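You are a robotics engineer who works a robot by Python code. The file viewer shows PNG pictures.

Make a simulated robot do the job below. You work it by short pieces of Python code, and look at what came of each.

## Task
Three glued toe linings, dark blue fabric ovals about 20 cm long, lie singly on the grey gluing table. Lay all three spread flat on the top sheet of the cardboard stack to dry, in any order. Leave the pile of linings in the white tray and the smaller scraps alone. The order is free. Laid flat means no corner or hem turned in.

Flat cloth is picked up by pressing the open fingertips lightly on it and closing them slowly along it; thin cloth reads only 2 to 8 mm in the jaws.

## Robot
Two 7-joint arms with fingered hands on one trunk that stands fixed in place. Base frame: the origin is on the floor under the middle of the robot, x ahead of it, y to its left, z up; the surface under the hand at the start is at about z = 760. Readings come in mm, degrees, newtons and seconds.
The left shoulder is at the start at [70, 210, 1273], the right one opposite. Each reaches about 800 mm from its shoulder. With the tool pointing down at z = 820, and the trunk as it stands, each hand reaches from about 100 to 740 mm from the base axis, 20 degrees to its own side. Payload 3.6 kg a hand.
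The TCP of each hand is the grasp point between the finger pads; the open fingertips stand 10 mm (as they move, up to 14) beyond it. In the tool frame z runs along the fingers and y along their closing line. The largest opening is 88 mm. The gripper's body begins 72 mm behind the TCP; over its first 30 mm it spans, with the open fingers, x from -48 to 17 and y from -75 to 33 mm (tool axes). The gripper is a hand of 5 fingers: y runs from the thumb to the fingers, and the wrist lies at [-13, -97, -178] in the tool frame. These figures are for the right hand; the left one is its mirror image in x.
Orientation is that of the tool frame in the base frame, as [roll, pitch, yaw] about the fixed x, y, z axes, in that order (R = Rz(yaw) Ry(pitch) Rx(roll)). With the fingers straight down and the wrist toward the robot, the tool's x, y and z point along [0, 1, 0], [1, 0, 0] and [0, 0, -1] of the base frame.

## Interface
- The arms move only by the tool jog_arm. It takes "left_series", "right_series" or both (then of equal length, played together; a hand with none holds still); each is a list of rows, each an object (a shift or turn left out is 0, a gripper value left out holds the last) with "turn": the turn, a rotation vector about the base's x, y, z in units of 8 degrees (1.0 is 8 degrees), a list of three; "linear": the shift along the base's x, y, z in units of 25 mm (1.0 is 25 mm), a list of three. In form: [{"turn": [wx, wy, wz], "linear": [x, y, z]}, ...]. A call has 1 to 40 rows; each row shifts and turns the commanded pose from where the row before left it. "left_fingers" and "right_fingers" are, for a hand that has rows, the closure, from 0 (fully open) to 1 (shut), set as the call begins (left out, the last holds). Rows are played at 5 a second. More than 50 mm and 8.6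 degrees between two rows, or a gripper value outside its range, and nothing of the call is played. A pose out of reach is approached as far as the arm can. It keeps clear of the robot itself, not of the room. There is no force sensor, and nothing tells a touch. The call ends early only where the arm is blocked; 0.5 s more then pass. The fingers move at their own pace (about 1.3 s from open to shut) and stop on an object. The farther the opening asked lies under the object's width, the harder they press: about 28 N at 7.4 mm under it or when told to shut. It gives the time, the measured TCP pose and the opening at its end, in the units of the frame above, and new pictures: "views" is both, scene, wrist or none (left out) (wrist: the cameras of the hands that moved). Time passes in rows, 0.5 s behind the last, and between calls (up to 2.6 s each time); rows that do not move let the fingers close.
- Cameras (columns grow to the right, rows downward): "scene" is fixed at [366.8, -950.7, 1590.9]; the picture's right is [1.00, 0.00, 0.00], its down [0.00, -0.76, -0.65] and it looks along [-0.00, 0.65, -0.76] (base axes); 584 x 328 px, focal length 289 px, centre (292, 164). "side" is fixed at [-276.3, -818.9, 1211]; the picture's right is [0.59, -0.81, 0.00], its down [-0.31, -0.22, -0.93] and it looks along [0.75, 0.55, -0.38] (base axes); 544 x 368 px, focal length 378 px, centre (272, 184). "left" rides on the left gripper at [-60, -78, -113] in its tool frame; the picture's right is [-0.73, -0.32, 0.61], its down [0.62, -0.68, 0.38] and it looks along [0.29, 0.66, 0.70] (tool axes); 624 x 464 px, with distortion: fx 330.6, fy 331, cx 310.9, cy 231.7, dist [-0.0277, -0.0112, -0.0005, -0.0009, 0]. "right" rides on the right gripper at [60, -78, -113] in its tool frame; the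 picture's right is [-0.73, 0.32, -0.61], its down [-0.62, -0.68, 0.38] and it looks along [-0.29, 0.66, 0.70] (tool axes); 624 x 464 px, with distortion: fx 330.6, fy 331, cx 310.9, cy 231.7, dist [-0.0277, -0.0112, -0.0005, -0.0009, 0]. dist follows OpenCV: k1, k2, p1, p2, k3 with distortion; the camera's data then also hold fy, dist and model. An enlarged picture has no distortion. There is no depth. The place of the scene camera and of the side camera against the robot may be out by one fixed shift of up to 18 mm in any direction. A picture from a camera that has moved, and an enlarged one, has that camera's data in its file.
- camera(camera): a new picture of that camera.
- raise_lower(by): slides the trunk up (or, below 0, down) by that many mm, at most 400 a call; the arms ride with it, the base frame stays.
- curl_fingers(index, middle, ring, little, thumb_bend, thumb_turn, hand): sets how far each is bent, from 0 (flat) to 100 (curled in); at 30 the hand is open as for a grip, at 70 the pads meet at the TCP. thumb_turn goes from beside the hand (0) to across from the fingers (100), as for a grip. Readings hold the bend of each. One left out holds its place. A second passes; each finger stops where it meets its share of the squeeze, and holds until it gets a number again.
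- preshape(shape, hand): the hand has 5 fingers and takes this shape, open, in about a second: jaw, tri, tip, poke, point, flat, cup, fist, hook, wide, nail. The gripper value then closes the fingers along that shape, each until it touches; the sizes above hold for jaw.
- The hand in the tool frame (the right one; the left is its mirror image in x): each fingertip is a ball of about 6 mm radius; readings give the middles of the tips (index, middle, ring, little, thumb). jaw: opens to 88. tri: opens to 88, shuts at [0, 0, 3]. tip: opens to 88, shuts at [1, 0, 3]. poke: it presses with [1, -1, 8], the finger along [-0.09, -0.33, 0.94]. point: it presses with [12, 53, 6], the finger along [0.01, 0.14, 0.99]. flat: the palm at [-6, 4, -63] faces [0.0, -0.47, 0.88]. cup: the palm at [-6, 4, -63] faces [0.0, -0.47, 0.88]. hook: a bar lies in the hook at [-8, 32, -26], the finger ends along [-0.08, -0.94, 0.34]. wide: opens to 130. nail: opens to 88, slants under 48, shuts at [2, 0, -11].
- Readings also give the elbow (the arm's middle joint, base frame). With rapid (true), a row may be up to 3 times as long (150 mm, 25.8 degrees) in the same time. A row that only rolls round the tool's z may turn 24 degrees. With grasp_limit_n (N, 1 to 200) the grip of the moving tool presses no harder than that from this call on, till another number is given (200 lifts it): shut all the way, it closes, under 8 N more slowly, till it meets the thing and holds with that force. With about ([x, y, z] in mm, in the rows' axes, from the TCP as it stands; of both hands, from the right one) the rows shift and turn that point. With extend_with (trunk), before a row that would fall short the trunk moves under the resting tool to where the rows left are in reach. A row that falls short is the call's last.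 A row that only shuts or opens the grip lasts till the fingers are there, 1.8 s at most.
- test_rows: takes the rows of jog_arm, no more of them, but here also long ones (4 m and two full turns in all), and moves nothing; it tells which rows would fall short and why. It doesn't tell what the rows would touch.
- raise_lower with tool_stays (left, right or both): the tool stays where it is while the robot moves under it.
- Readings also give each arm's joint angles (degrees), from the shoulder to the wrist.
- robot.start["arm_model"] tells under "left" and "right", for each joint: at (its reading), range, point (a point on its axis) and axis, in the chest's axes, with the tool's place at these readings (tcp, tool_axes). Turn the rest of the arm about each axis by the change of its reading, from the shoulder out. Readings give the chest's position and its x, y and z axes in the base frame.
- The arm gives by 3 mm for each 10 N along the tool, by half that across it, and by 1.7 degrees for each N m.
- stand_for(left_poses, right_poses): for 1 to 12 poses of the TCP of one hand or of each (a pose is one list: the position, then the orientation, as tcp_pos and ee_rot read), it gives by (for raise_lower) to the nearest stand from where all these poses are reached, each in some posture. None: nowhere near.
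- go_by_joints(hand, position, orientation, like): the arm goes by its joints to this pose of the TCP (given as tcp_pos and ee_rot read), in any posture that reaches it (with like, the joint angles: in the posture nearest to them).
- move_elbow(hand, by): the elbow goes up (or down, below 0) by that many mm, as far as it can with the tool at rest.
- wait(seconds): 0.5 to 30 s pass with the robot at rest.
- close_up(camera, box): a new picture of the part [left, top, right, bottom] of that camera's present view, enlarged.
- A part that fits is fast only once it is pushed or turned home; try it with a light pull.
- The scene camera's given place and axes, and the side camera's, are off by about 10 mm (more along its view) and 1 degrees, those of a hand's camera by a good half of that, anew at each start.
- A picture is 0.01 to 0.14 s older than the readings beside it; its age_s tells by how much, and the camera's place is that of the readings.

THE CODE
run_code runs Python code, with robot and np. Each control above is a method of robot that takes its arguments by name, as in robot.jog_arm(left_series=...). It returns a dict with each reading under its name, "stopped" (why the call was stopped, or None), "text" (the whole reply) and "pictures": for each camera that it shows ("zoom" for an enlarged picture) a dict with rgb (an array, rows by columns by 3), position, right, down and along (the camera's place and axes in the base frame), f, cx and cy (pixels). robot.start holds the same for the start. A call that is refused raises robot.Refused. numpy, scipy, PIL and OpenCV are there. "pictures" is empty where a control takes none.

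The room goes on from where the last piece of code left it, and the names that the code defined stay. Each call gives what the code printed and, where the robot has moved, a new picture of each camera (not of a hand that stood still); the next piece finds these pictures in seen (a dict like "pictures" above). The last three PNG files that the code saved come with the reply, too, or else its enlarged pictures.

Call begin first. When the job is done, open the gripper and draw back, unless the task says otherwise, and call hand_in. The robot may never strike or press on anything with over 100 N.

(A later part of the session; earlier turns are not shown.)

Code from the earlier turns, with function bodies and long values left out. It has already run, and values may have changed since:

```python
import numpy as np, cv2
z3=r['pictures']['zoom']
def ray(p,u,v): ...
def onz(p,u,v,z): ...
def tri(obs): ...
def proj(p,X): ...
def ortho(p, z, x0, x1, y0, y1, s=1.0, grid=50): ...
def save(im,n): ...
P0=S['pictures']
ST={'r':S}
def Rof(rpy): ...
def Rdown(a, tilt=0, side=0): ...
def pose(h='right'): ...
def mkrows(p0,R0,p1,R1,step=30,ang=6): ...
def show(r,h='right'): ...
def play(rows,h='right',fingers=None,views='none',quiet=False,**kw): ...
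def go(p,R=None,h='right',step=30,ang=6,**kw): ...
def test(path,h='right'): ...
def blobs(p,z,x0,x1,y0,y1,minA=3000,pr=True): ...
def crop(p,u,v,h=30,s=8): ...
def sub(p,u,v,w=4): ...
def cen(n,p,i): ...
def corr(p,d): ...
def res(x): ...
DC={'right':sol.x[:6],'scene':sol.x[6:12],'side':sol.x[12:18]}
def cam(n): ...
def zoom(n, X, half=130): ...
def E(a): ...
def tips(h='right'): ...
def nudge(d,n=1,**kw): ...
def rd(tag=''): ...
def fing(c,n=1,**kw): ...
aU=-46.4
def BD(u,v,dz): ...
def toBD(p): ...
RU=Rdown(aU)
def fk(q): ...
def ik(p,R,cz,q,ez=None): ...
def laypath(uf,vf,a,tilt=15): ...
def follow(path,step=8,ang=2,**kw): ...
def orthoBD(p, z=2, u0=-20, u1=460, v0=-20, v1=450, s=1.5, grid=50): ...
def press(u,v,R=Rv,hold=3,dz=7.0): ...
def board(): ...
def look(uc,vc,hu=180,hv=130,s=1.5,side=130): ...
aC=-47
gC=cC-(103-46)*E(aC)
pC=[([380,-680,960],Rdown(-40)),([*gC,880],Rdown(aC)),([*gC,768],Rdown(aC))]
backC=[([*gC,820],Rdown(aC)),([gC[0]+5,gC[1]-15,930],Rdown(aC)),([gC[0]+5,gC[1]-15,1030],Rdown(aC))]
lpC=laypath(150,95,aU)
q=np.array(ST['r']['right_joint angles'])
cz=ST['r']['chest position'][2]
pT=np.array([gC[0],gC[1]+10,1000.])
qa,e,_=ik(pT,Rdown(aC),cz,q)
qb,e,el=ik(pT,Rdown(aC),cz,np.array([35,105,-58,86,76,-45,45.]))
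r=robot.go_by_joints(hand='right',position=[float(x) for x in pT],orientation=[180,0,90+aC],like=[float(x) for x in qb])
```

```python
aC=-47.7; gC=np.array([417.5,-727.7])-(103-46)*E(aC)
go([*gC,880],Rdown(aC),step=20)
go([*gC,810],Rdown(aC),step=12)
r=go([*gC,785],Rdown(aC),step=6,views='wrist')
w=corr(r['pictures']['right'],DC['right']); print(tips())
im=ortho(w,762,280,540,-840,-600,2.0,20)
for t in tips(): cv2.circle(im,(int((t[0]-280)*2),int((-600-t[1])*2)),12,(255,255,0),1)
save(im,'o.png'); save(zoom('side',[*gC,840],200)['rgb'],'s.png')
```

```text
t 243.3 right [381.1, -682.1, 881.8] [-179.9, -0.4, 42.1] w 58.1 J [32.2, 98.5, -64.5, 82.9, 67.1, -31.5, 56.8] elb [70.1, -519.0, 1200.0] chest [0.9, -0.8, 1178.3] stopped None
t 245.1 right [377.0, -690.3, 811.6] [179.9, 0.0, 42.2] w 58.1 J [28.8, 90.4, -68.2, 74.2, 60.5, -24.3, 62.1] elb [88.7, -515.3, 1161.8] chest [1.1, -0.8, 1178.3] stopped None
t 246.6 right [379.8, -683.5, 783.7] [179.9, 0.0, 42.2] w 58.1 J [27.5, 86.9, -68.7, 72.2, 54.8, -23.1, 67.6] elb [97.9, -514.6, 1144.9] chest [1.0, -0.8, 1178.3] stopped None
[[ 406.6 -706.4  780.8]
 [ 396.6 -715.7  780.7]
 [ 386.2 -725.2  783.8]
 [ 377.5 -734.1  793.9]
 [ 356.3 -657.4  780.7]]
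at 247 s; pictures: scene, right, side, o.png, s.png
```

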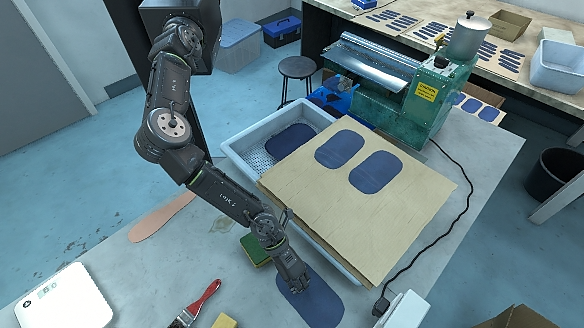

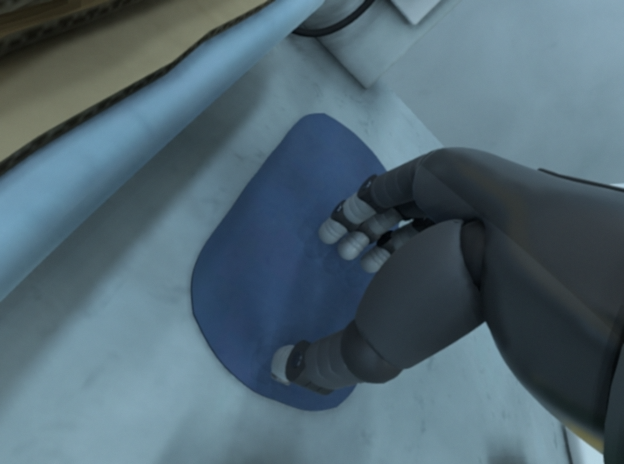

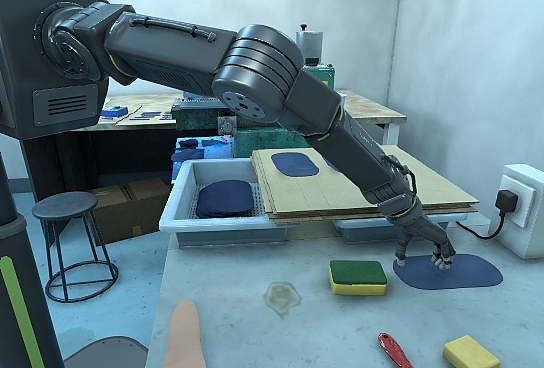

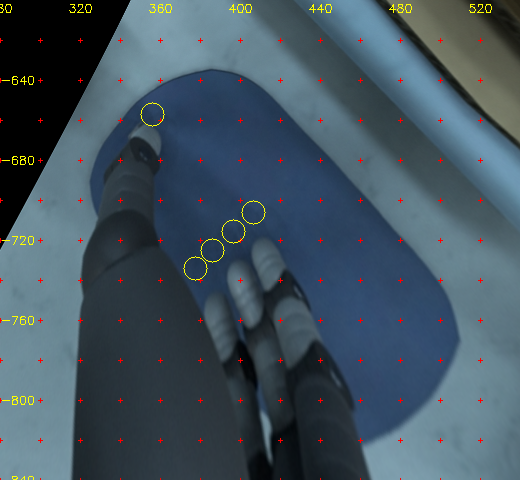

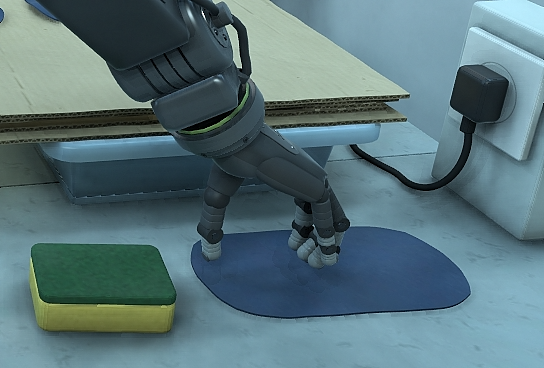

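```python
nudge([1.5,-3,-7],3,grasp_limit_n=8);rd(777)
for i in range(4):
    nudge([0,0,-2]);rd(775-2*i)
save(zoom('side',[*gC,790],120)['rgb'],'s.png')
```

```text
777 [381.1, -687.7, 776.8] [179.9, 0.0, 42.2] 58.1 [44.0, 44.0, 44.0, 44.0, 44.0, 99.0] tipz [773.9 773.8 776.9 787.  773.8]
775 [382.0, -685.6, 775.1] [-179.9, 0.4, 42.6] 58.1 [44.0, 44.0, 44.0, 44.0, 44.0, 99.0] tipz [772.  772.  775.2 785.4 772.3]
773 [381.0, -686.0, 772.7] [-179.8, 0.4, 42.7] 58.1 [44.0, 44.0, 44.0, 44.0, 44.0, 99.0] tipz [769.5 769.5 772.7 782.9 769.9]
771 [381.2, -687.7, 770.5] [-179.8, 0.4, 42.7] 58.1 [44.0, 44.0, 44.0, 44.0, 44.0, 99.0] tipz [767.3 767.3 770.5 780.7 767.7]
769 [381.1, -687.4, 770.1] [-179.9, 0.4, 42.7] 57.9 [44.0, 44.0, 44.0, 44.0, 44.0, 99.0] tipz [767.  767.  770.2 780.4 767.3]
at 250 s; pictures: scene, right, side, s.png
```

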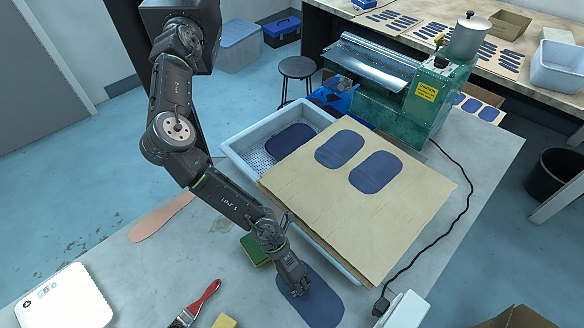

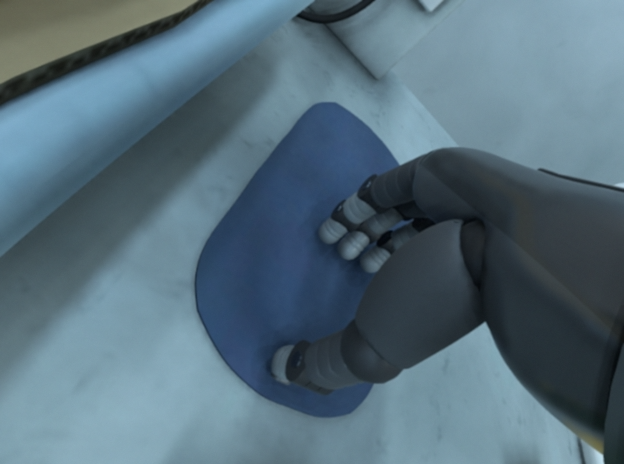

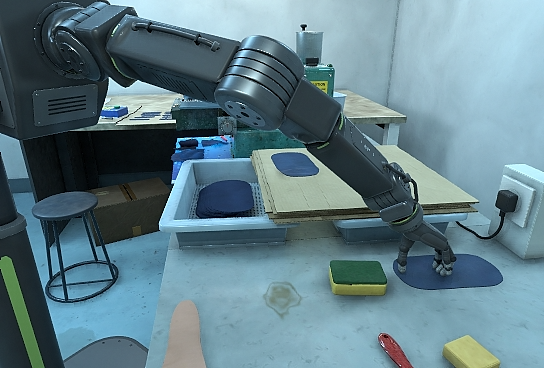

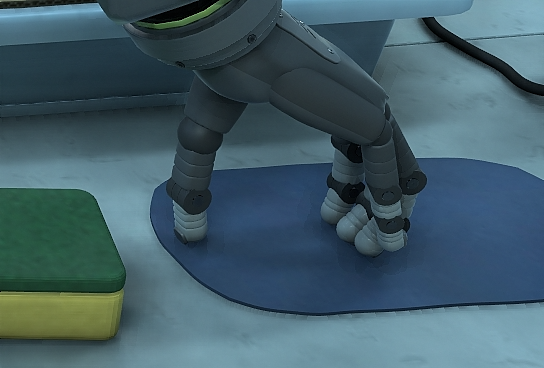

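```python
nudge([0,0,-1.5]);rd()
for c in [0.45,0.56,0.68,0.8,0.9,1.0]:
    fing(c,2);rd(c)
fing(1.0,3);rd()
s1=zoom('side',[*gC,790],120)['rgb']
nudge([0,0,40],8);rd()
s2=zoom('side',[*gC,790],120)['rgb']
save(np.vstack([s1,s2]),'s.png')
```

```text
[382.1, -687.8, 770.5] [180.0, 0.5, 42.5] 57.8 [44.0, 44.0, 44.0, 44.0, 44.0, 99.0] tipz [767.5 767.5 770.7 780.9 767.6]
0.45 [383.5, -687.2, 770.1] [179.7, 0.4, 42.8] 34.9 [54.0, 54.0, 58.0, 58.0, 55.0, 100.0] tipz [767.8 767.  769.9 780.1 768.7]
0.56 [383.0, -686.1, 769.7] [179.7, 0.5, 42.8] 39.3 [53.0, 53.0, 53.0, 53.0, 51.0, 100.0] tipz [766.5 766.3 770.2 781.  767.7]
0.68 [382.6, -687.1, 770.4] [179.8, 0.4, 42.8] 25.6 [62.0, 60.0, 61.0, 61.0, 62.0, 100.0] tipz [768.  768.4 771.1 781.5 770.4]
0.8 [382.2, -687.1, 770.5] [179.8, 0.4, 42.8] 14.1 [67.0, 65.0, 68.0, 68.0, 65.0, 100.0] tipz [768.2 767.7 770.6 781.3 769.2]
0.9 [382.2, -687.0, 769.9] [179.9, 0.4, 42.7] 12.9 [70.0, 68.0, 69.0, 69.0, 65.0, 100.0] tipz [768.8 768.  770.  780.5 770.6]
1.0 [382.1, -687.0, 770.4] [179.8, 0.4, 42.7] 10.2 [70.0, 69.0, 70.0, 70.0, 66.0, 100.0] tipz [767.7 768.  770.4 780.9 771.1]
 [382.3, -686.7, 770.3] [179.8, 0.4, 42.7] 9.4 [70.0, 69.0, 70.0, 70.0, 67.0, 100.0] tipz [767.6 768.  770.3 780.8 771. ]
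 [381.5, -686.3, 806.9] [179.9, 0.5, 42.7] 8.2 [70.0, 69.0, 70.0, 71.0, 67.0, 100.0] tipz [804.3 804.6 806.9 817.2 807.6]
at 260 s; pictures: scene, right, side, s.png
```

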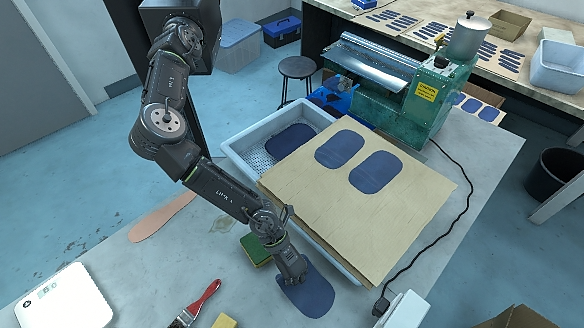

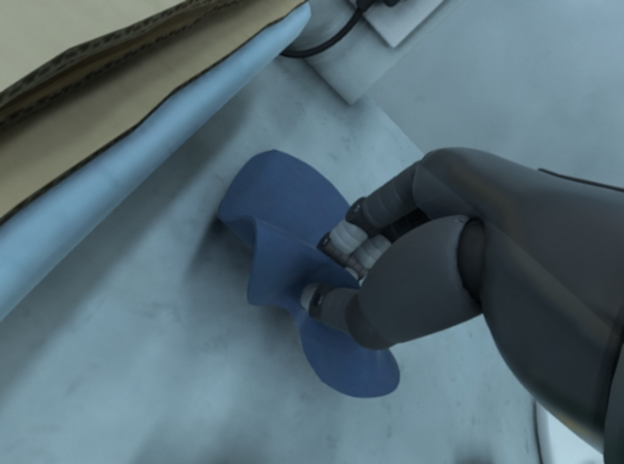

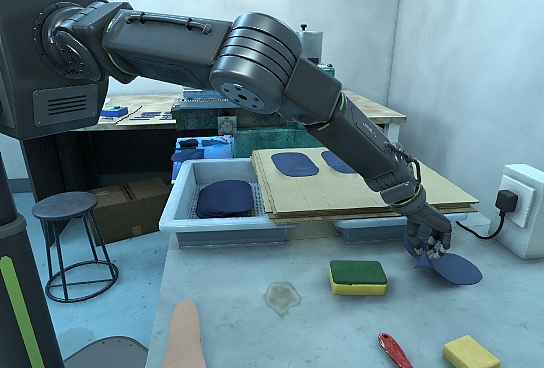

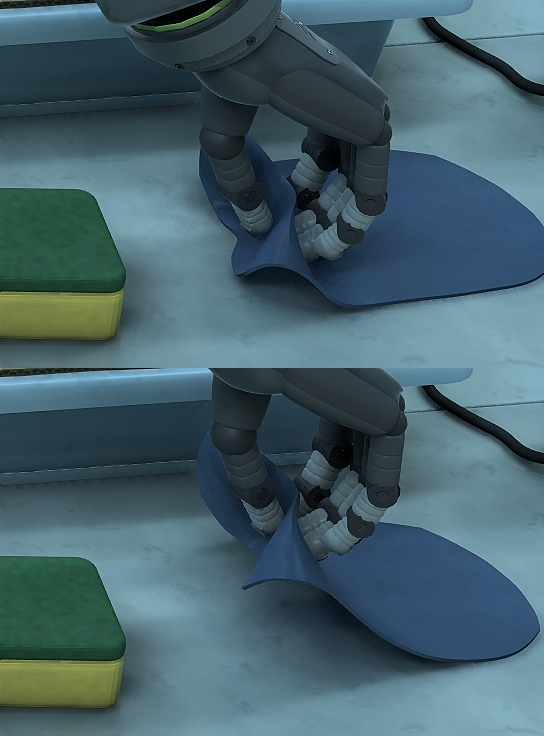

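```python
backC=[([gC[0]+5,gC[1]-15,930],Rdown(aC)),([gC[0]+5,gC[1]-15,1030],Rdown(aC))]
lpC=laypath(150,95,aU)
test(backC+lpC)
follow(backC,step=10,ang=3); rd()
go(*lpC[0],step=15,ang=3)
test(lpC[1:])
p,_=pose(); save(zoom('side',p+[0,0,-70],170)['rgb'],'s.png')
```

```text
every row is in reach
right fingertips at the last pose, as now bent (base frame): [[454.0, -469.0, 874.0], [444.0, -479.0, 874.0], [432.0, -486.0, 876.0], [424.0, -495.0, 885.0], [442.0, -463.0, 876.0]]
t 265.5 right [383.0, -700.1, 1032.2] [179.9, -0.1, 42.3] w 8.2 J [40.8, 105.9, -50.6, 82.5, 81.9, -51.4, 36.8] elb [41.2, -509.5, 1236.9] chest [1.8, -0.7, 1178.9] stopped None
 [383.0, -700.1, 1032.2] [179.9, -0.1, 42.3] 8.2 [70.0, 69.0, 70.0, 71.0, 67.0, 100.0] tipz [1029.6 1029.8 1032.  1042.2 1032.9]
t 268.9 right [543.3, -568.4, 1024.6] [165.3, -0.1, 43.4] w 8.2 J [44.9, 77.0, -37.5, 93.6, 36.5, -71.3, 62.5] elb [144.0, -503.9, 1132.8] chest [2.3, -1.0, 1178.0] stopped None
every row is in reach
right fingertips at the last pose, as now bent (base frame): [[453.0, -470.0, 872.0], [443.0, -479.0, 872.0], [431.0, -487.0, 874.0], [423.0, -496.0, 884.0], [441.0, -464.0, 874.0]]
at 269 s; pictures: scene, right, side, s.png
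```

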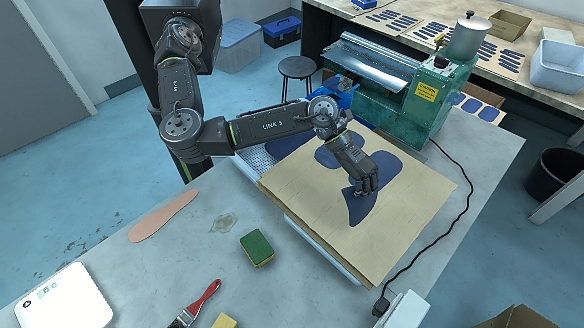

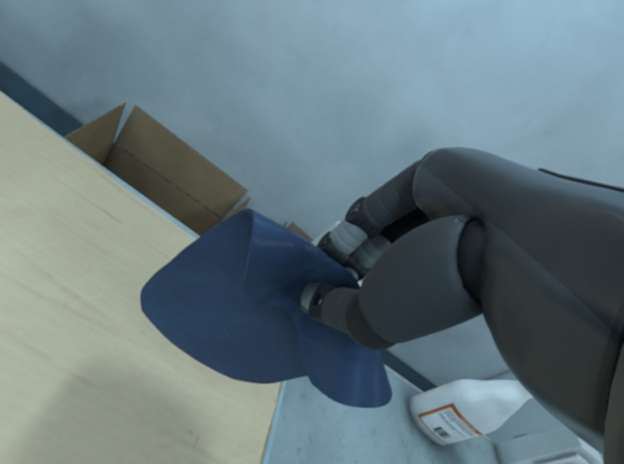

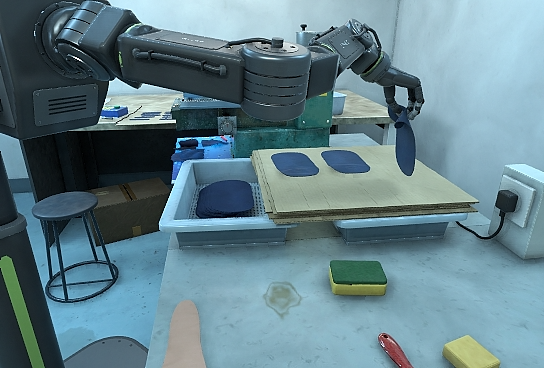

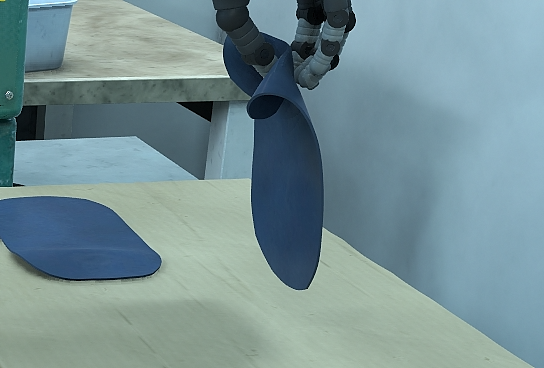

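```python
go(*lpC[1],step=8,ang=3)
follow(lpC[2:6]+[(BD(147,95,34),RU)])
p,_=pose()
save(zoom('scene',p+[20,-20,-30],200)['rgb'],'t.png'); save(zoom('side',p+[20,-20,-20],130)['rgb'],'s.png')
```

```text
t 270.1 right [542.7, -569.3, 1000.8] [164.9, 0.3, 43.4] w 8.2 J [41.9, 77.1, -38.5, 93.6, 34.4, -68.7, 65.4] elb [146.5, -504.9, 1130.1] chest [2.1, -1.1, 1178.0] stopped None
t 276.0 right [440.4, -463.9, 886.9] [179.8, -0.3, 43.7] w 8.2 J [25.3, 86.5, -44.9, 115.8, 39.3, -68.4, 88.9] elb [104.7, -514.0, 1149.7] chest [1.8, -1.0, 1178.0] stopped None
at 276 s; pictures: scene, right, side, t.png, s.png
```

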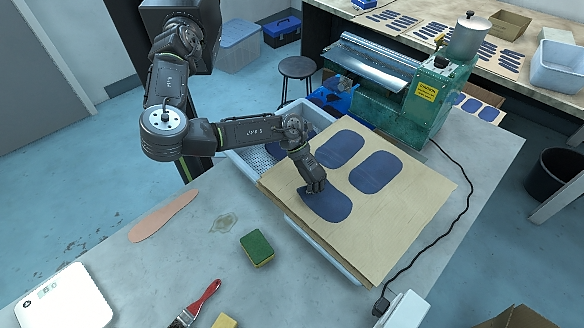

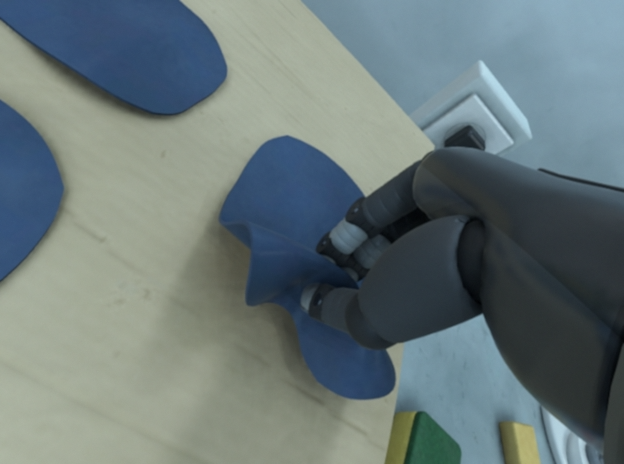

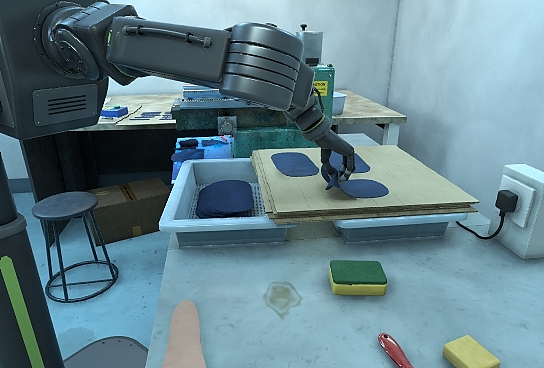

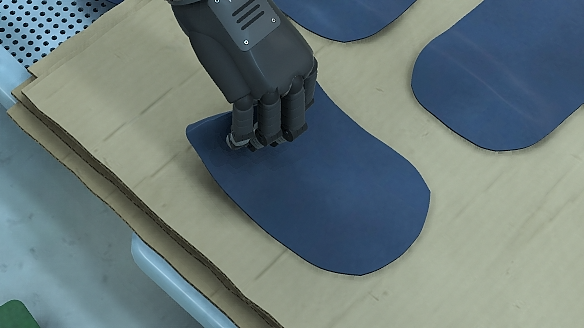

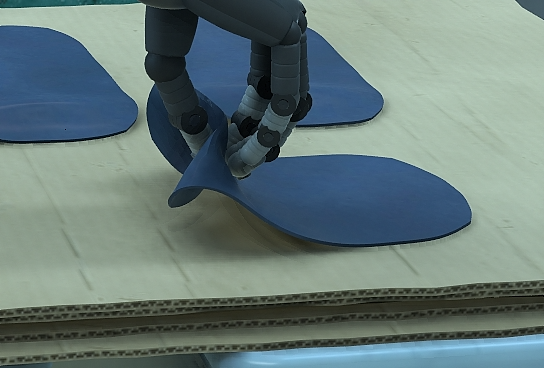

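```python
follow([(BD(151,95,17),RU)],step=5,quiet=True);rd()
follow([(BD(151,95,10.5),RU)],step=2,quiet=True);rd()
ims=[]
for c in [0.8,0.66,0.52,0.4,0.3]:
    fing(c,2,grasp_limit_n=200);rd(c)
    if c in (0.52,0.3): ims.append(zoom('side',BD(180,95,5),130)['rgb'])
nudge([0,0,30],5)
go(BD(70,95,110),RU,step=20)
zs=zoom('side',BD(210,95,0),130); zc=zoom('scene',BD(210,95,0),200)
save(np.vstack(ims+[zs['rgb']]),'s.png')
save(np.hstack([orthoBD(z,0,80,340,0,190,2,20) for z in (zs,zc)]),'o.png')
```

```text
[446.6, -468.1, 874.1] [-179.5, 0.0, 43.7] 8.2 [70.0, 69.0, 70.0, 71.0, 67.0, 100.0] tipz [871.4 871.6 873.9 884.  874.8]
 [446.2, -469.4, 866.2] [179.5, 0.1, 43.8] 8.2 [70.0, 69.0, 70.0, 71.0, 67.0, 100.0] tipz [863.7 863.9 866.1 876.3 866.9]
0.8 [446.6, -468.2, 866.1] [179.5, 0.1, 43.8] 18.6 [60.0, 62.0, 62.0, 62.0, 62.0, 100.0] tipz [862.8 862.9 866.6 876.2 863. ]
0.66 [445.5, -469.4, 866.0] [179.7, 0.1, 43.8] 22.1 [65.0, 62.0, 62.0, 62.0, 63.0, 100.0] tipz [864.5 865.  866.4 876.1 867.1]
0.52 [445.6, -469.4, 866.1] [179.6, 0.2, 43.8] 28.9 [60.0, 57.0, 56.0, 56.0, 62.0, 100.0] tipz [864.2 864.3 865.8 877.  867.1]
0.4 [446.7, -469.5, 865.9] [179.6, 0.2, 43.8] 33.2 [55.0, 52.0, 53.0, 54.0, 60.0, 100.0] tipz [862.6 862.9 865.  876.6 865.3]
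0.3 [446.6, -469.6, 865.7] [179.6, 0.2, 43.8] 46.8 [49.0, 45.0, 48.0, 50.0, 51.0, 100.0] tipz [862.8 862.6 866.3 875.8 863.9]
t 291.3 right [388.0, -409.9, 964.9] [179.7, -0.3, 43.3] w 61.0 J [29.1, 96.9, -40.3, 135.6, 48.3, -79.5, 96.6] elb [77.8, -517.5, 1208.2] chest [1.9, -0.4, 1178.1] stopped None
at 291 s; pictures: scene, right, side, s.png, o.png
```

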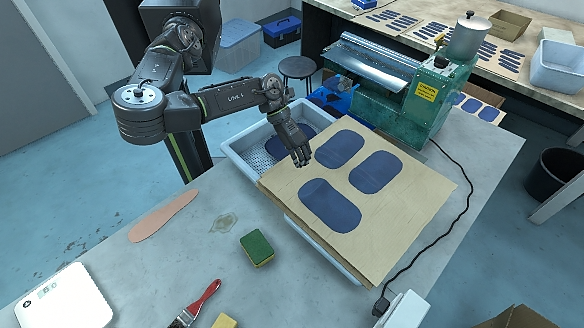

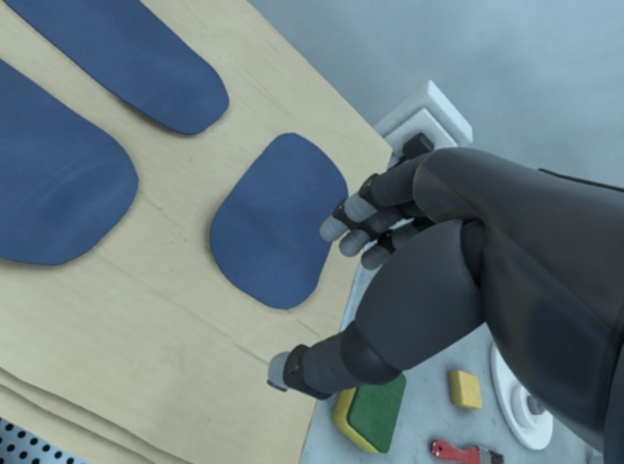

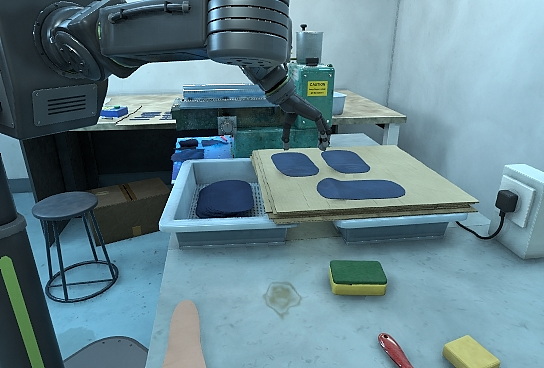

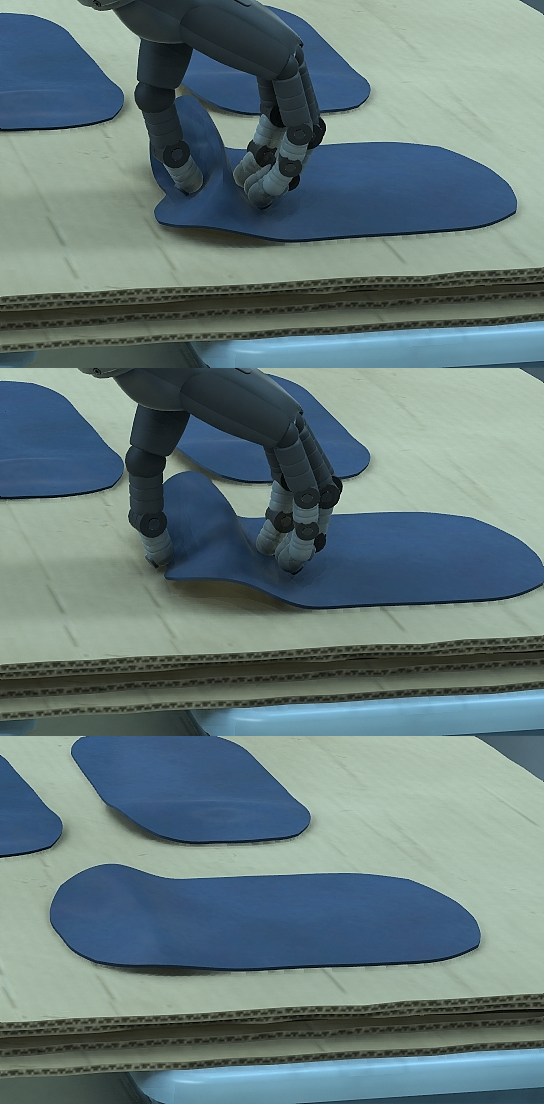

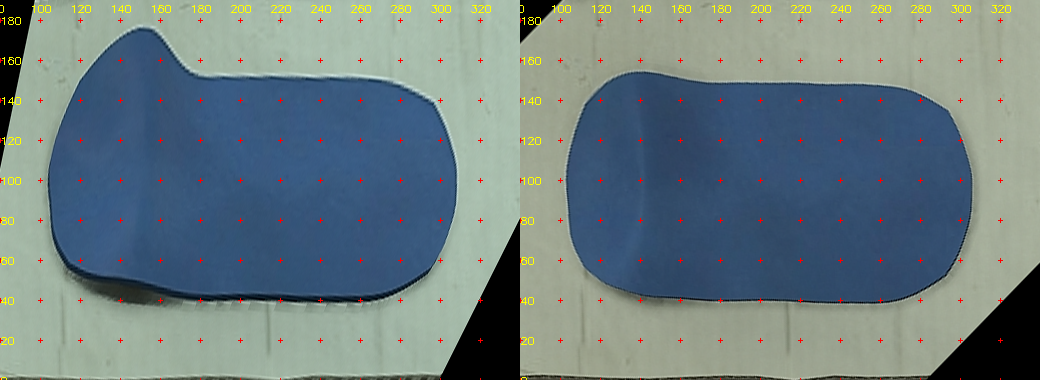

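```python
pts=((107,72),(109,104),(109,136))
r=test([(BD(u,v,dz),RU) for u,v in pts for dz in (32,8,32)])
if 'every row' in r['text']:
    for u,v in pts: press(u,v,R=RU,hold=2,dz=8)
    go(BD(70,95,110),RU,step=20)
    zs=zoom('side',BD(210,95,0),130); zc=zoom('scene',BD(210,95,0),200)
    save(zs['rgb'],'s.png')
    save(np.hstack([orthoBD(z,0,80,340,0,190,2,20) for z in (zs,zc)]),'o.png')
```

```text
every row is in reach
right fingertips at the last pose, as now bent (base frame): [[478.0, -432.0, 885.0], [468.0, -442.0, 885.0], [458.0, -452.0, 888.0], [449.0, -462.0, 899.0], [423.0, -382.0, 885.0]]
press [397.6, -452.2, 865.8] [179.8, 0.1, 43.8] 61.0 [42.0, 42.0, 42.0, 43.0, 42.0, 99.0] tipz [862.6 862.6 865.9 877.5 862.6]
press [426.0, -432.4, 864.3] [179.7, 0.0, 43.7] 62.0 [41.0, 43.0, 42.0, 43.0, 42.0, 99.0] tipz [861.3 862.  864.4 876.  861. ]
press [447.7, -406.7, 864.9] [179.9, 0.1, 43.7] 61.6 [42.0, 42.0, 42.0, 43.0, 42.0, 99.0] tipz [862.5 861.5 864.9 876.5 861.7]
t 314.2 right [391.0, -407.9, 964.8] [-180.0, 0.0, 43.7] w 61.5 J [34.8, 95.1, -46.5, 135.3, 47.0, -80.5, 95.8] elb [83.1, -518.4, 1202.9] chest [2.0, -1.4, 1186.2] stopped None
at 314 s; pictures: scene, side, s.png, o.png
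```

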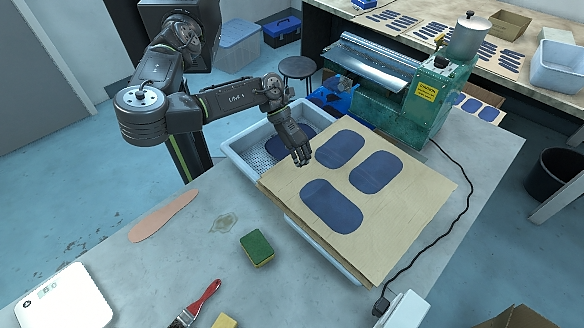

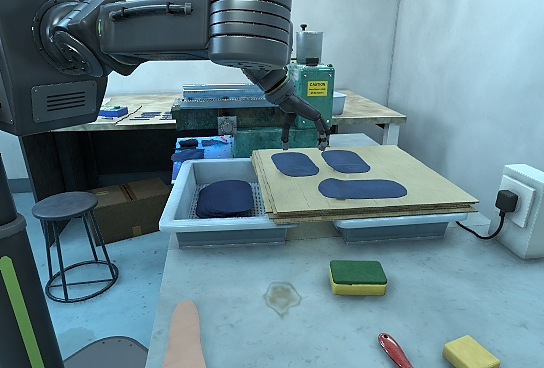

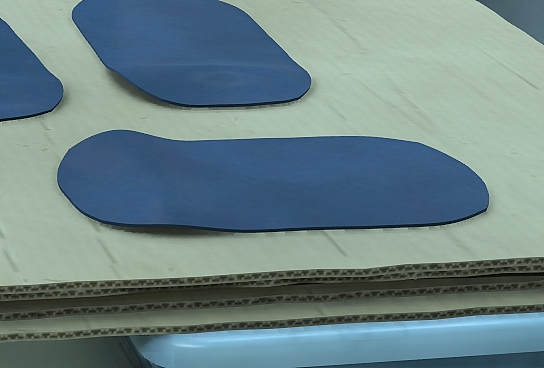

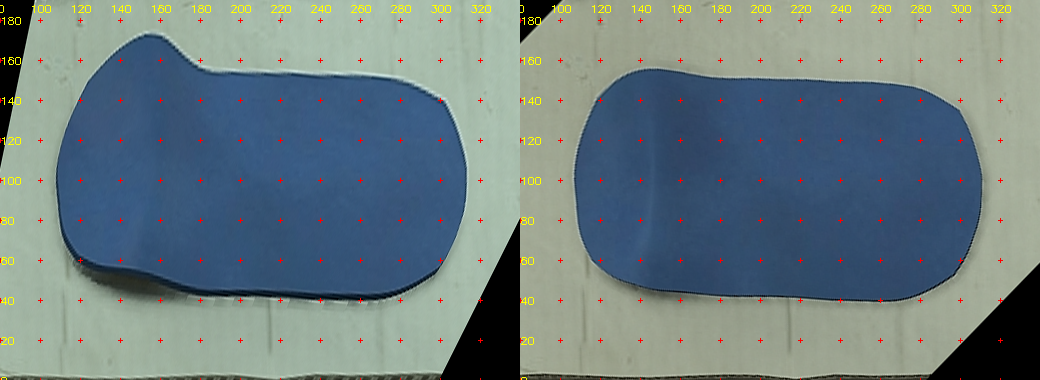

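```python
go(BD(112,141,32),RU,step=15,quiet=True); go(BD(112,141,15),RU,step=6,quiet=True); go(BD(112,141,7.5),RU,step=2,quiet=True); rd()
s1=zoom('side',BD(170,110,0),90)['rgb']
r=robot.wait(seconds=25); ST['r']=r
nudge([0,0,26],4)
go(BD(70,95,110),RU,step=20)
zs=zoom('side',BD(210,95,0),130); zc=zoom('scene',BD(210,95,0),200)
save(np.vstack([s1,zs['rgb']]),'s.png')
save(np.hstack([orthoBD(z,0,80,340,0,190,2,20) for z in (zs,zc)]),'o.png')
```

```text
[452.7, -408.1, 865.0] [179.4, -0.1, 43.8] 61.4 [42.0, 42.0, 42.0, 43.0, 42.0, 99.0] tipz [862.9 862.6 865.2 876.8 861.5]
t 348.7 right [391.0, -406.8, 966.1] [-179.9, 0.0, 43.2] w 61.5 J [26.2, 95.1, -39.1, 134.9, 46.4, -79.9, 97.2] elb [85.7, -516.1, 1209.4] chest [2.2, 1.2, 1191.4] stopped None
at 349 s; pictures: scene, side, s.png, o.png
```

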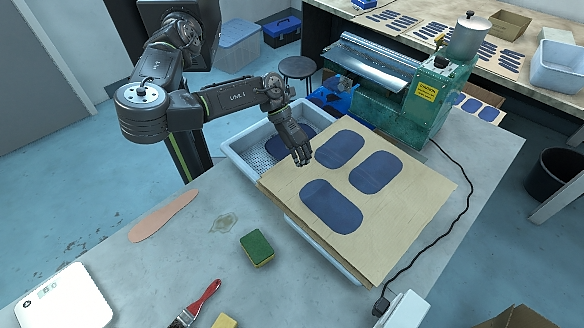

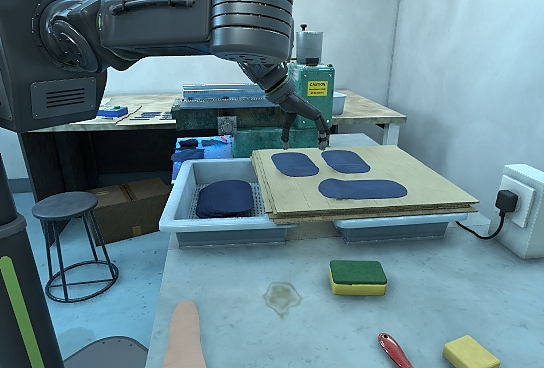

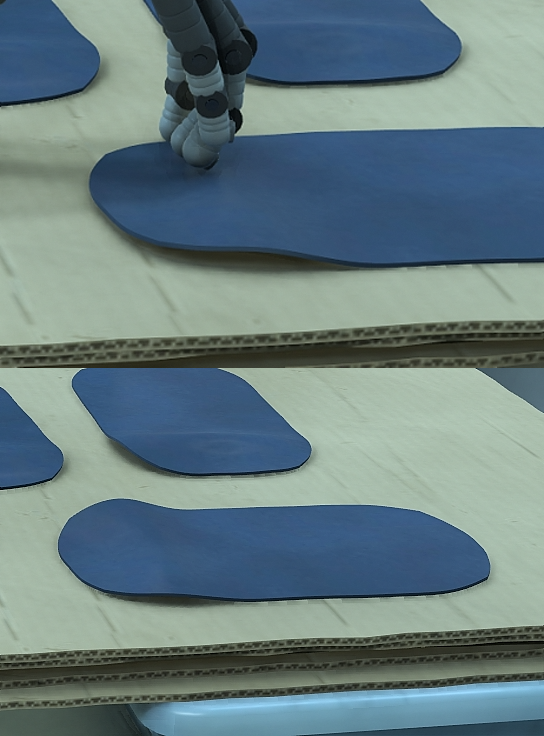

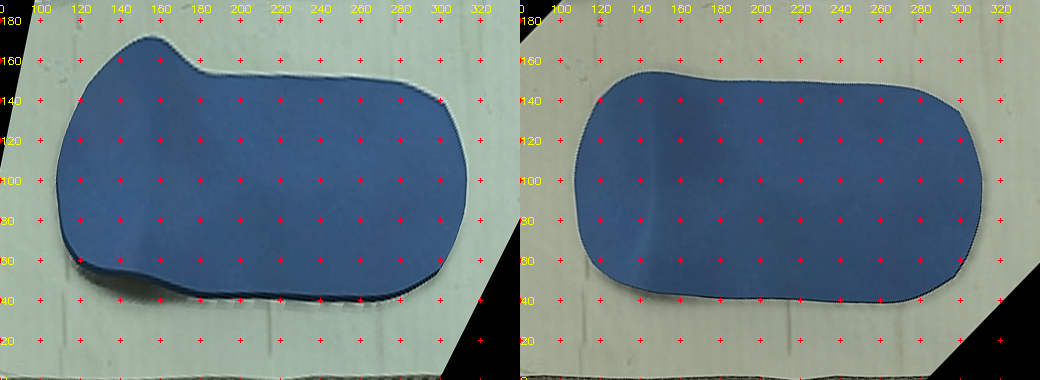

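```python
go(BD(183,112,40),RU,step=15,fingers=0.35,quiet=True); go(BD(183,112,16),RU,step=6,quiet=True); rd()
r=robot.curl_fingers(index=44,middle=44,ring=44,little=44,thumb_bend=44,hand='right'); ST['r']=r; rd('curl')
go(BD(183,112,8.5),RU,step=2,quiet=True); rd()
ims=[zoom('side',BD(185,100,5),100)['rgb']]
r=robot.curl_fingers(index=48,middle=48,ring=48,little=48,thumb_bend=48,hand='right'); ST['r']=r; rd('curl48')
ims.append(zoom('side',BD(185,100,5),100)['rgb'])
save(np.vstack(ims),'s.png')
```

```text
[479.8, -478.7, 869.8] [-179.9, -0.3, 43.3] 57.4 [44.0, 44.0, 44.0, 43.0, 44.0, 99.0] tipz [866.5 866.9 869.4 879.8 866.6]
curl [479.8, -478.2, 869.9] [-180.0, -0.1, 43.4] 54.7 [44.0, 44.0, 44.0, 43.0, 44.0, 99.0] tipz [866.6 867.1 869.7 880.1 866.6]
 [480.6, -478.1, 865.4] [179.9, -0.1, 43.9] 54.7 [44.0, 45.0, 44.0, 43.0, 43.0, 99.0] tipz [862.2 862.6 865.2 875.7 861.9]
curl48 [480.9, -478.0, 865.4] [179.8, -0.1, 44.0] 49.7 [47.0, 47.0, 47.0, 47.0, 46.0, 99.0] tipz [862.7 862.8 866.1 877.  862.7]
at 356 s; pictures: scene, right, side, s.png
```

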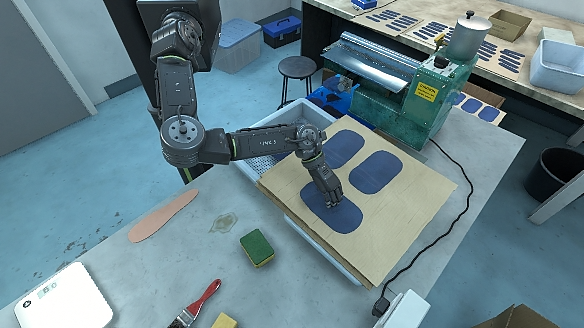

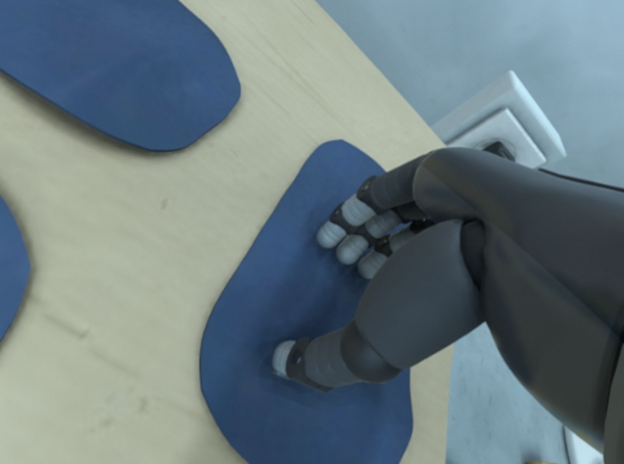

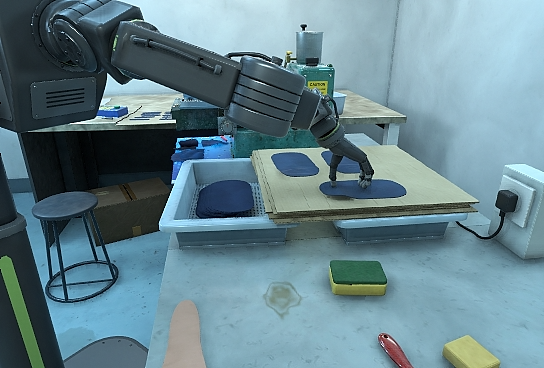

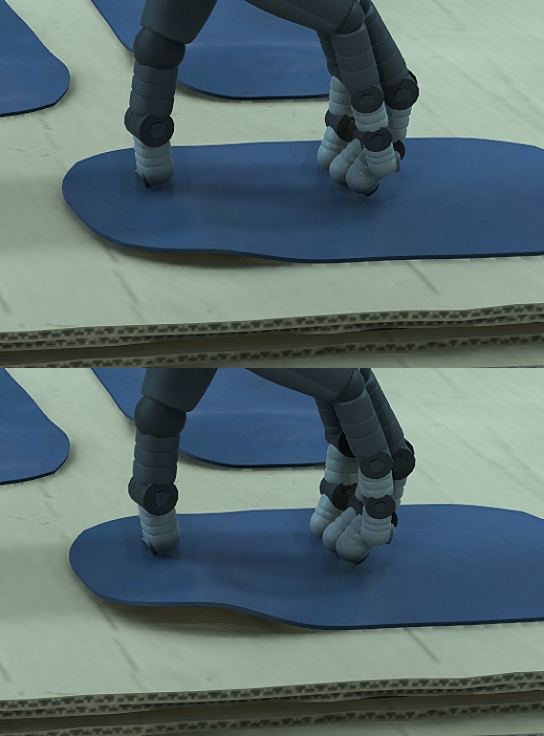

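```python
r=robot.curl_fingers(index=42,middle=42,ring=42,little=42,thumb_bend=42,hand='right'); ST['r']=r; rd('curl42')
s1=zoom('side',BD(185,100,5),100)['rgb']
nudge([0,0,26],4)
go(BD(70,95,110),RU,step=20)
zs=zoom('side',BD(210,95,0),130); zc=zoom('scene',BD(210,95,0),200)
save(np.vstack([s1,zs['rgb']]),'s.png')
save(np.hstack([orthoBD(z,0,80,340,0,190,2,20) for z in (zs,zc)]),'o.png')
```

```text
curl42 [480.5, -478.3, 865.3] [179.9, -0.1, 44.0] 56.2 [43.0, 44.0, 42.0, 43.0, 43.0, 99.0] tipz [862.  861.5 864.9 876.9 862. ]
t 359.7 right [387.9, -408.3, 963.3] [-179.9, 0.2, 43.3] w 58.3 J [24.1, 95.7, -38.0, 135.1, 45.9, -79.2, 97.7] elb [88.7, -516.1, 1212.7] chest [1.9, 1.2, 1191.4] stopped None
at 360 s; pictures: scene, right, side, s.png, o.png
```

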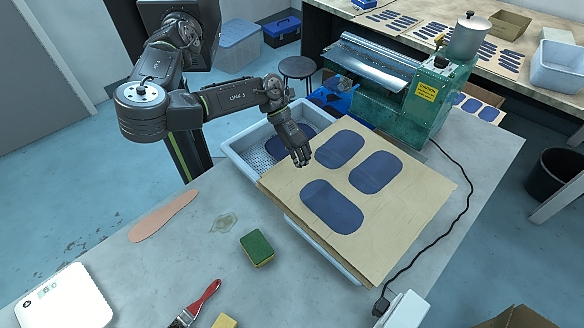

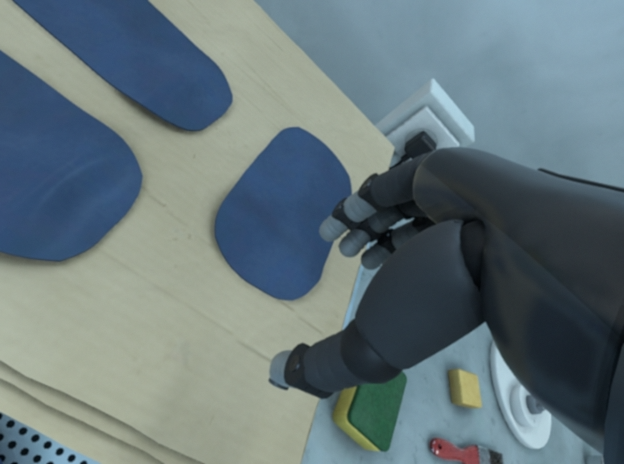

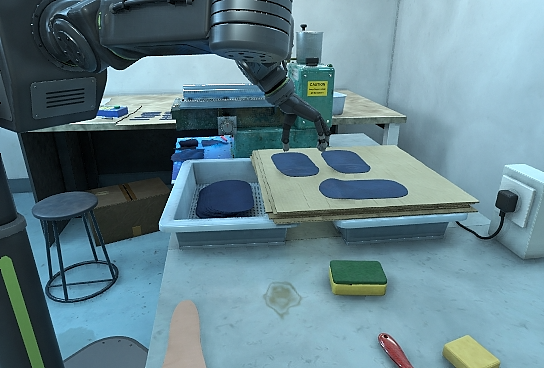

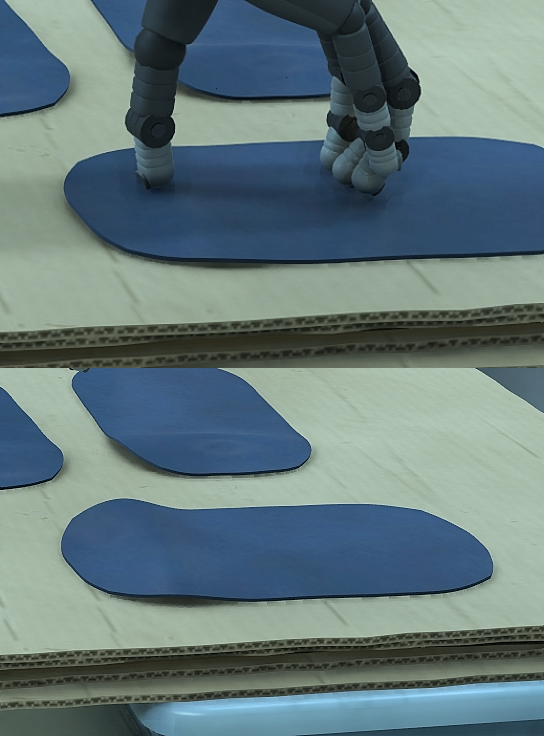

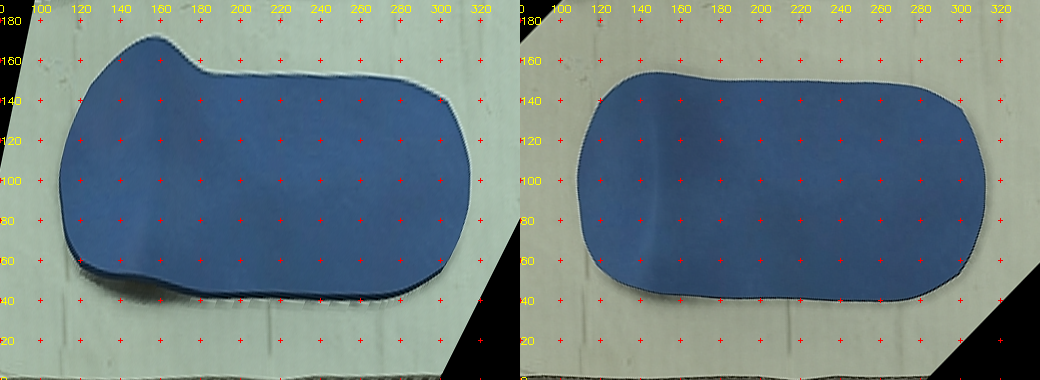

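```python
ret=[([370,-480,1020],Rdown(-30)),([240,-560,1060],Rdown(-20))]
test(ret)
follow(ret,step=20,ang=4,fingers=0.0)
r=robot.wait(seconds=3); ST['r']=r
r=robot.raise_lower(by=85); ST['r']=r; show(r); show(r,'left')
zb=corr(board(),DC['scene'])
zc=zoom('scene',BD(190,215,0),380); zs=zoom('side',BD(170,190,0),230)
print('board');bl=blobs(zc,856,250,900,-760,-120)
for b in bl:
    uv=np.array([toBD(x) for x in b['pts']]); print(uv.min(0),uv.max(0))
save(np.hstack([orthoBD(corr(z3,DC['scene']),0,-40,480,-40,470,1.1),orthoBD(zb,0,-40,480,-40,470,1.1)]),'o.png')
save(zs['rgb'],'s.png')
a=P0['scene']['rgb'];b=robot.camera(camera='scene')['pictures']['scene']['rgb']
c=P0['side']['rgb'];d=robot.camera(camera='side')['pictures']['side']['rgb']
d1=np.clip(cv2.absdiff(a,b).astype(int)*3,0,255).astype(np.uint8);d2=np.clip(cv2.absdiff(c,d).astype(int)*3,0,255).astype(np.uint8)
save(np.vstack([d1,np.pad(d2,((0,0),(0,40),(0,0)))]),'d.png')
```

```text
every row is in reach
right fingertips at the last pose, as now bent (base frame): [[277.0, -568.0, 1058.0], [273.0, -581.0, 1058.0], [269.0, -595.0, 1061.0], [265.0, -607.0, 1072.0], [207.0, -548.0, 1058.0]]
t 362.9 right [240.5, -560.6, 1063.6] [179.7, -0.1, 70.0] w 82.5 J [53.4, 142.2, -73.4, 122.1, 111.0, -32.0, 0.3] elb [-103.1, -419.3, 1334.8] chest [2.0, 0.9, 1190.3] stopped None
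t 367.5 right [242.0, -560.9, 1145.4] [179.7, -0.1, 70.0] w 82.5 J [53.1, 142.0, -73.5, 122.0, 110.8, -31.7, 0.5] elb [-106.4, -421.3, 1419.9] chest [0.4, -0.2, 1277.0] stopped None
t 367.5 left [455.7, 377.3, 1287.1] [162.9, -0.2, 105.3] w 87.6 J [144.5, 87.1, -113.0, 127.2, -112.7, 81.5, -126.8] elb [106.4, 512.9, 1303.4] chest [0.4, -0.2, 1277.0] stopped None
board
  c [ 486.7 -510.4] th -48.4 A 19656 L 202 W 110
  c [ 644.2 -385.1] th 41.7 A 19111 L 198 W 108
  c [ 540.3 -284.6] th 46.3 A 19091 L 198 W 108
  c [ 370.5 -242.2] th 42.9 A 17849 L 195 W 103
[109.8  40.2] [311.  152.4]
[172.  197.3] [282.3 395. ]
[ 28.1 191.4] [138.2 389.1]
[-119.1   98.8] [-15.6 294.3]
at 368 s; pictures: scene, right, left, side, o.png, s.png, d.png
```

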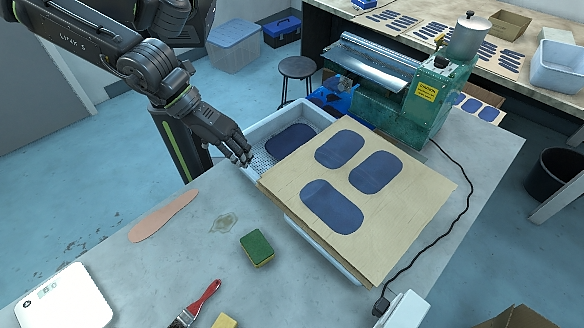

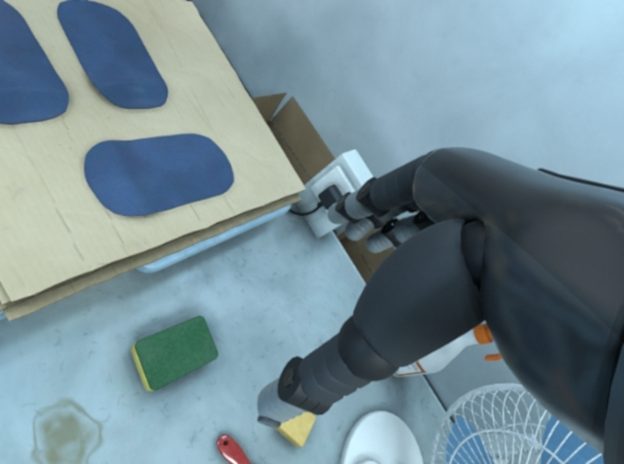

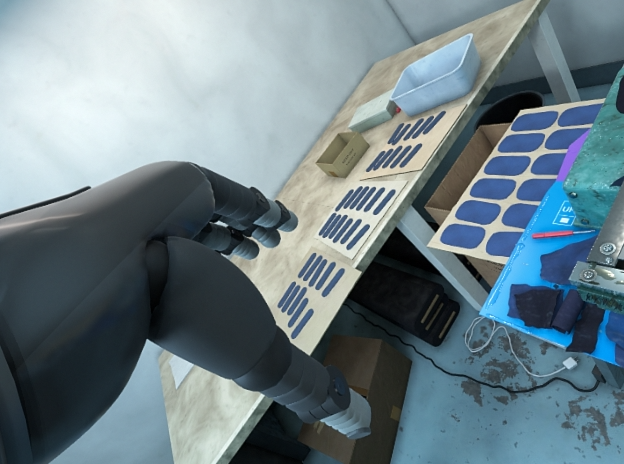

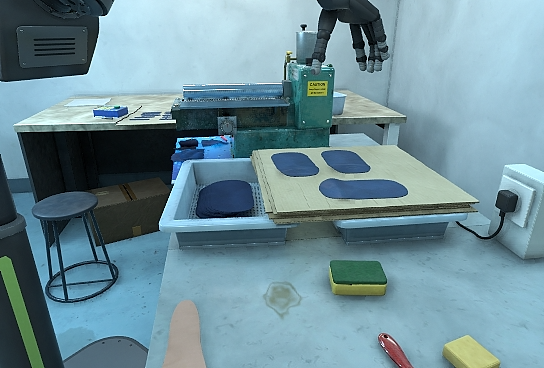

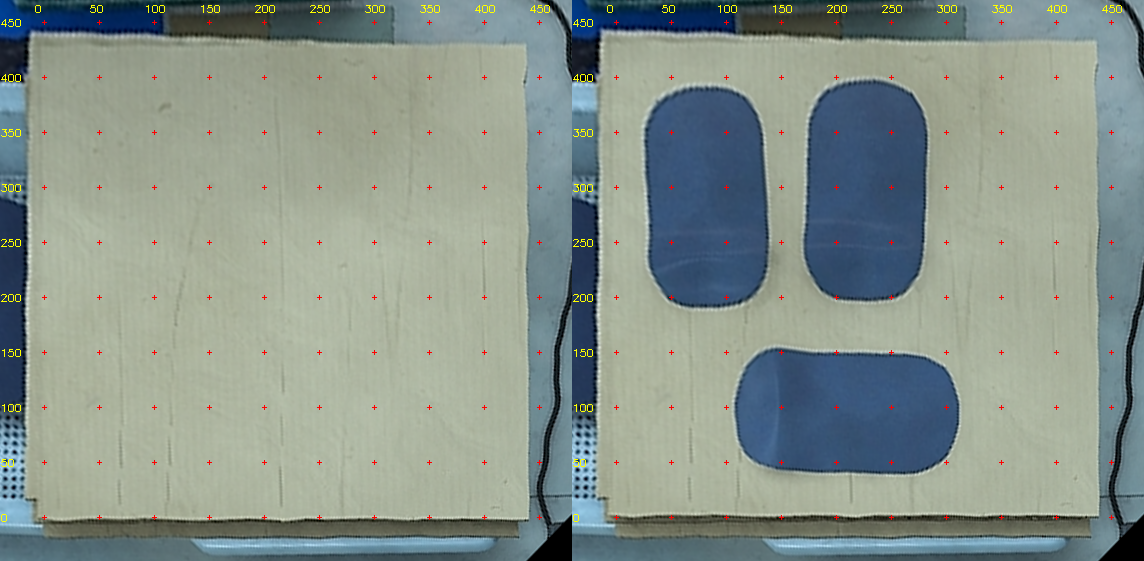

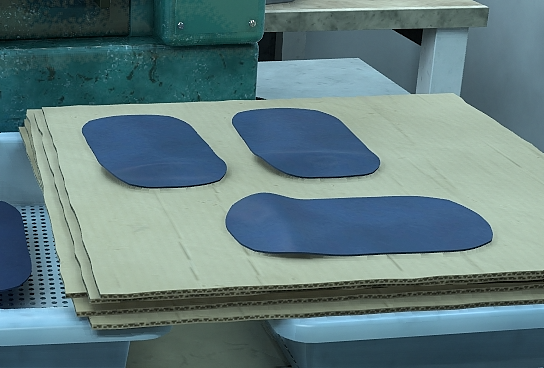

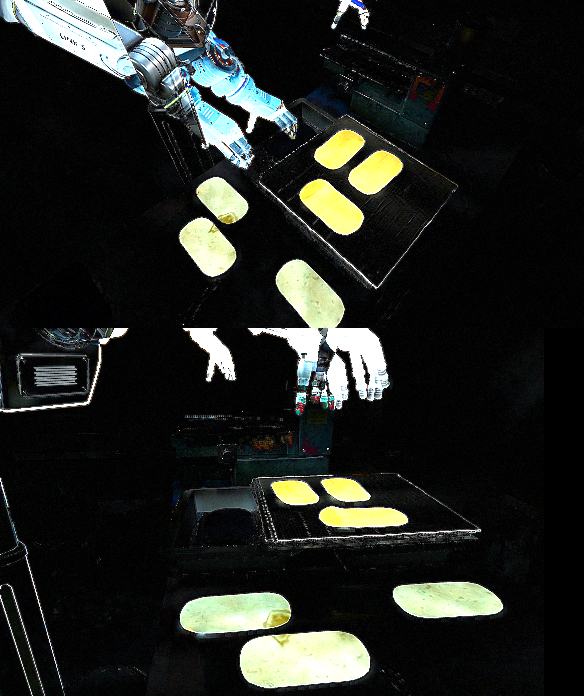

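Request:
hand_in()

```text
Handed in.
```

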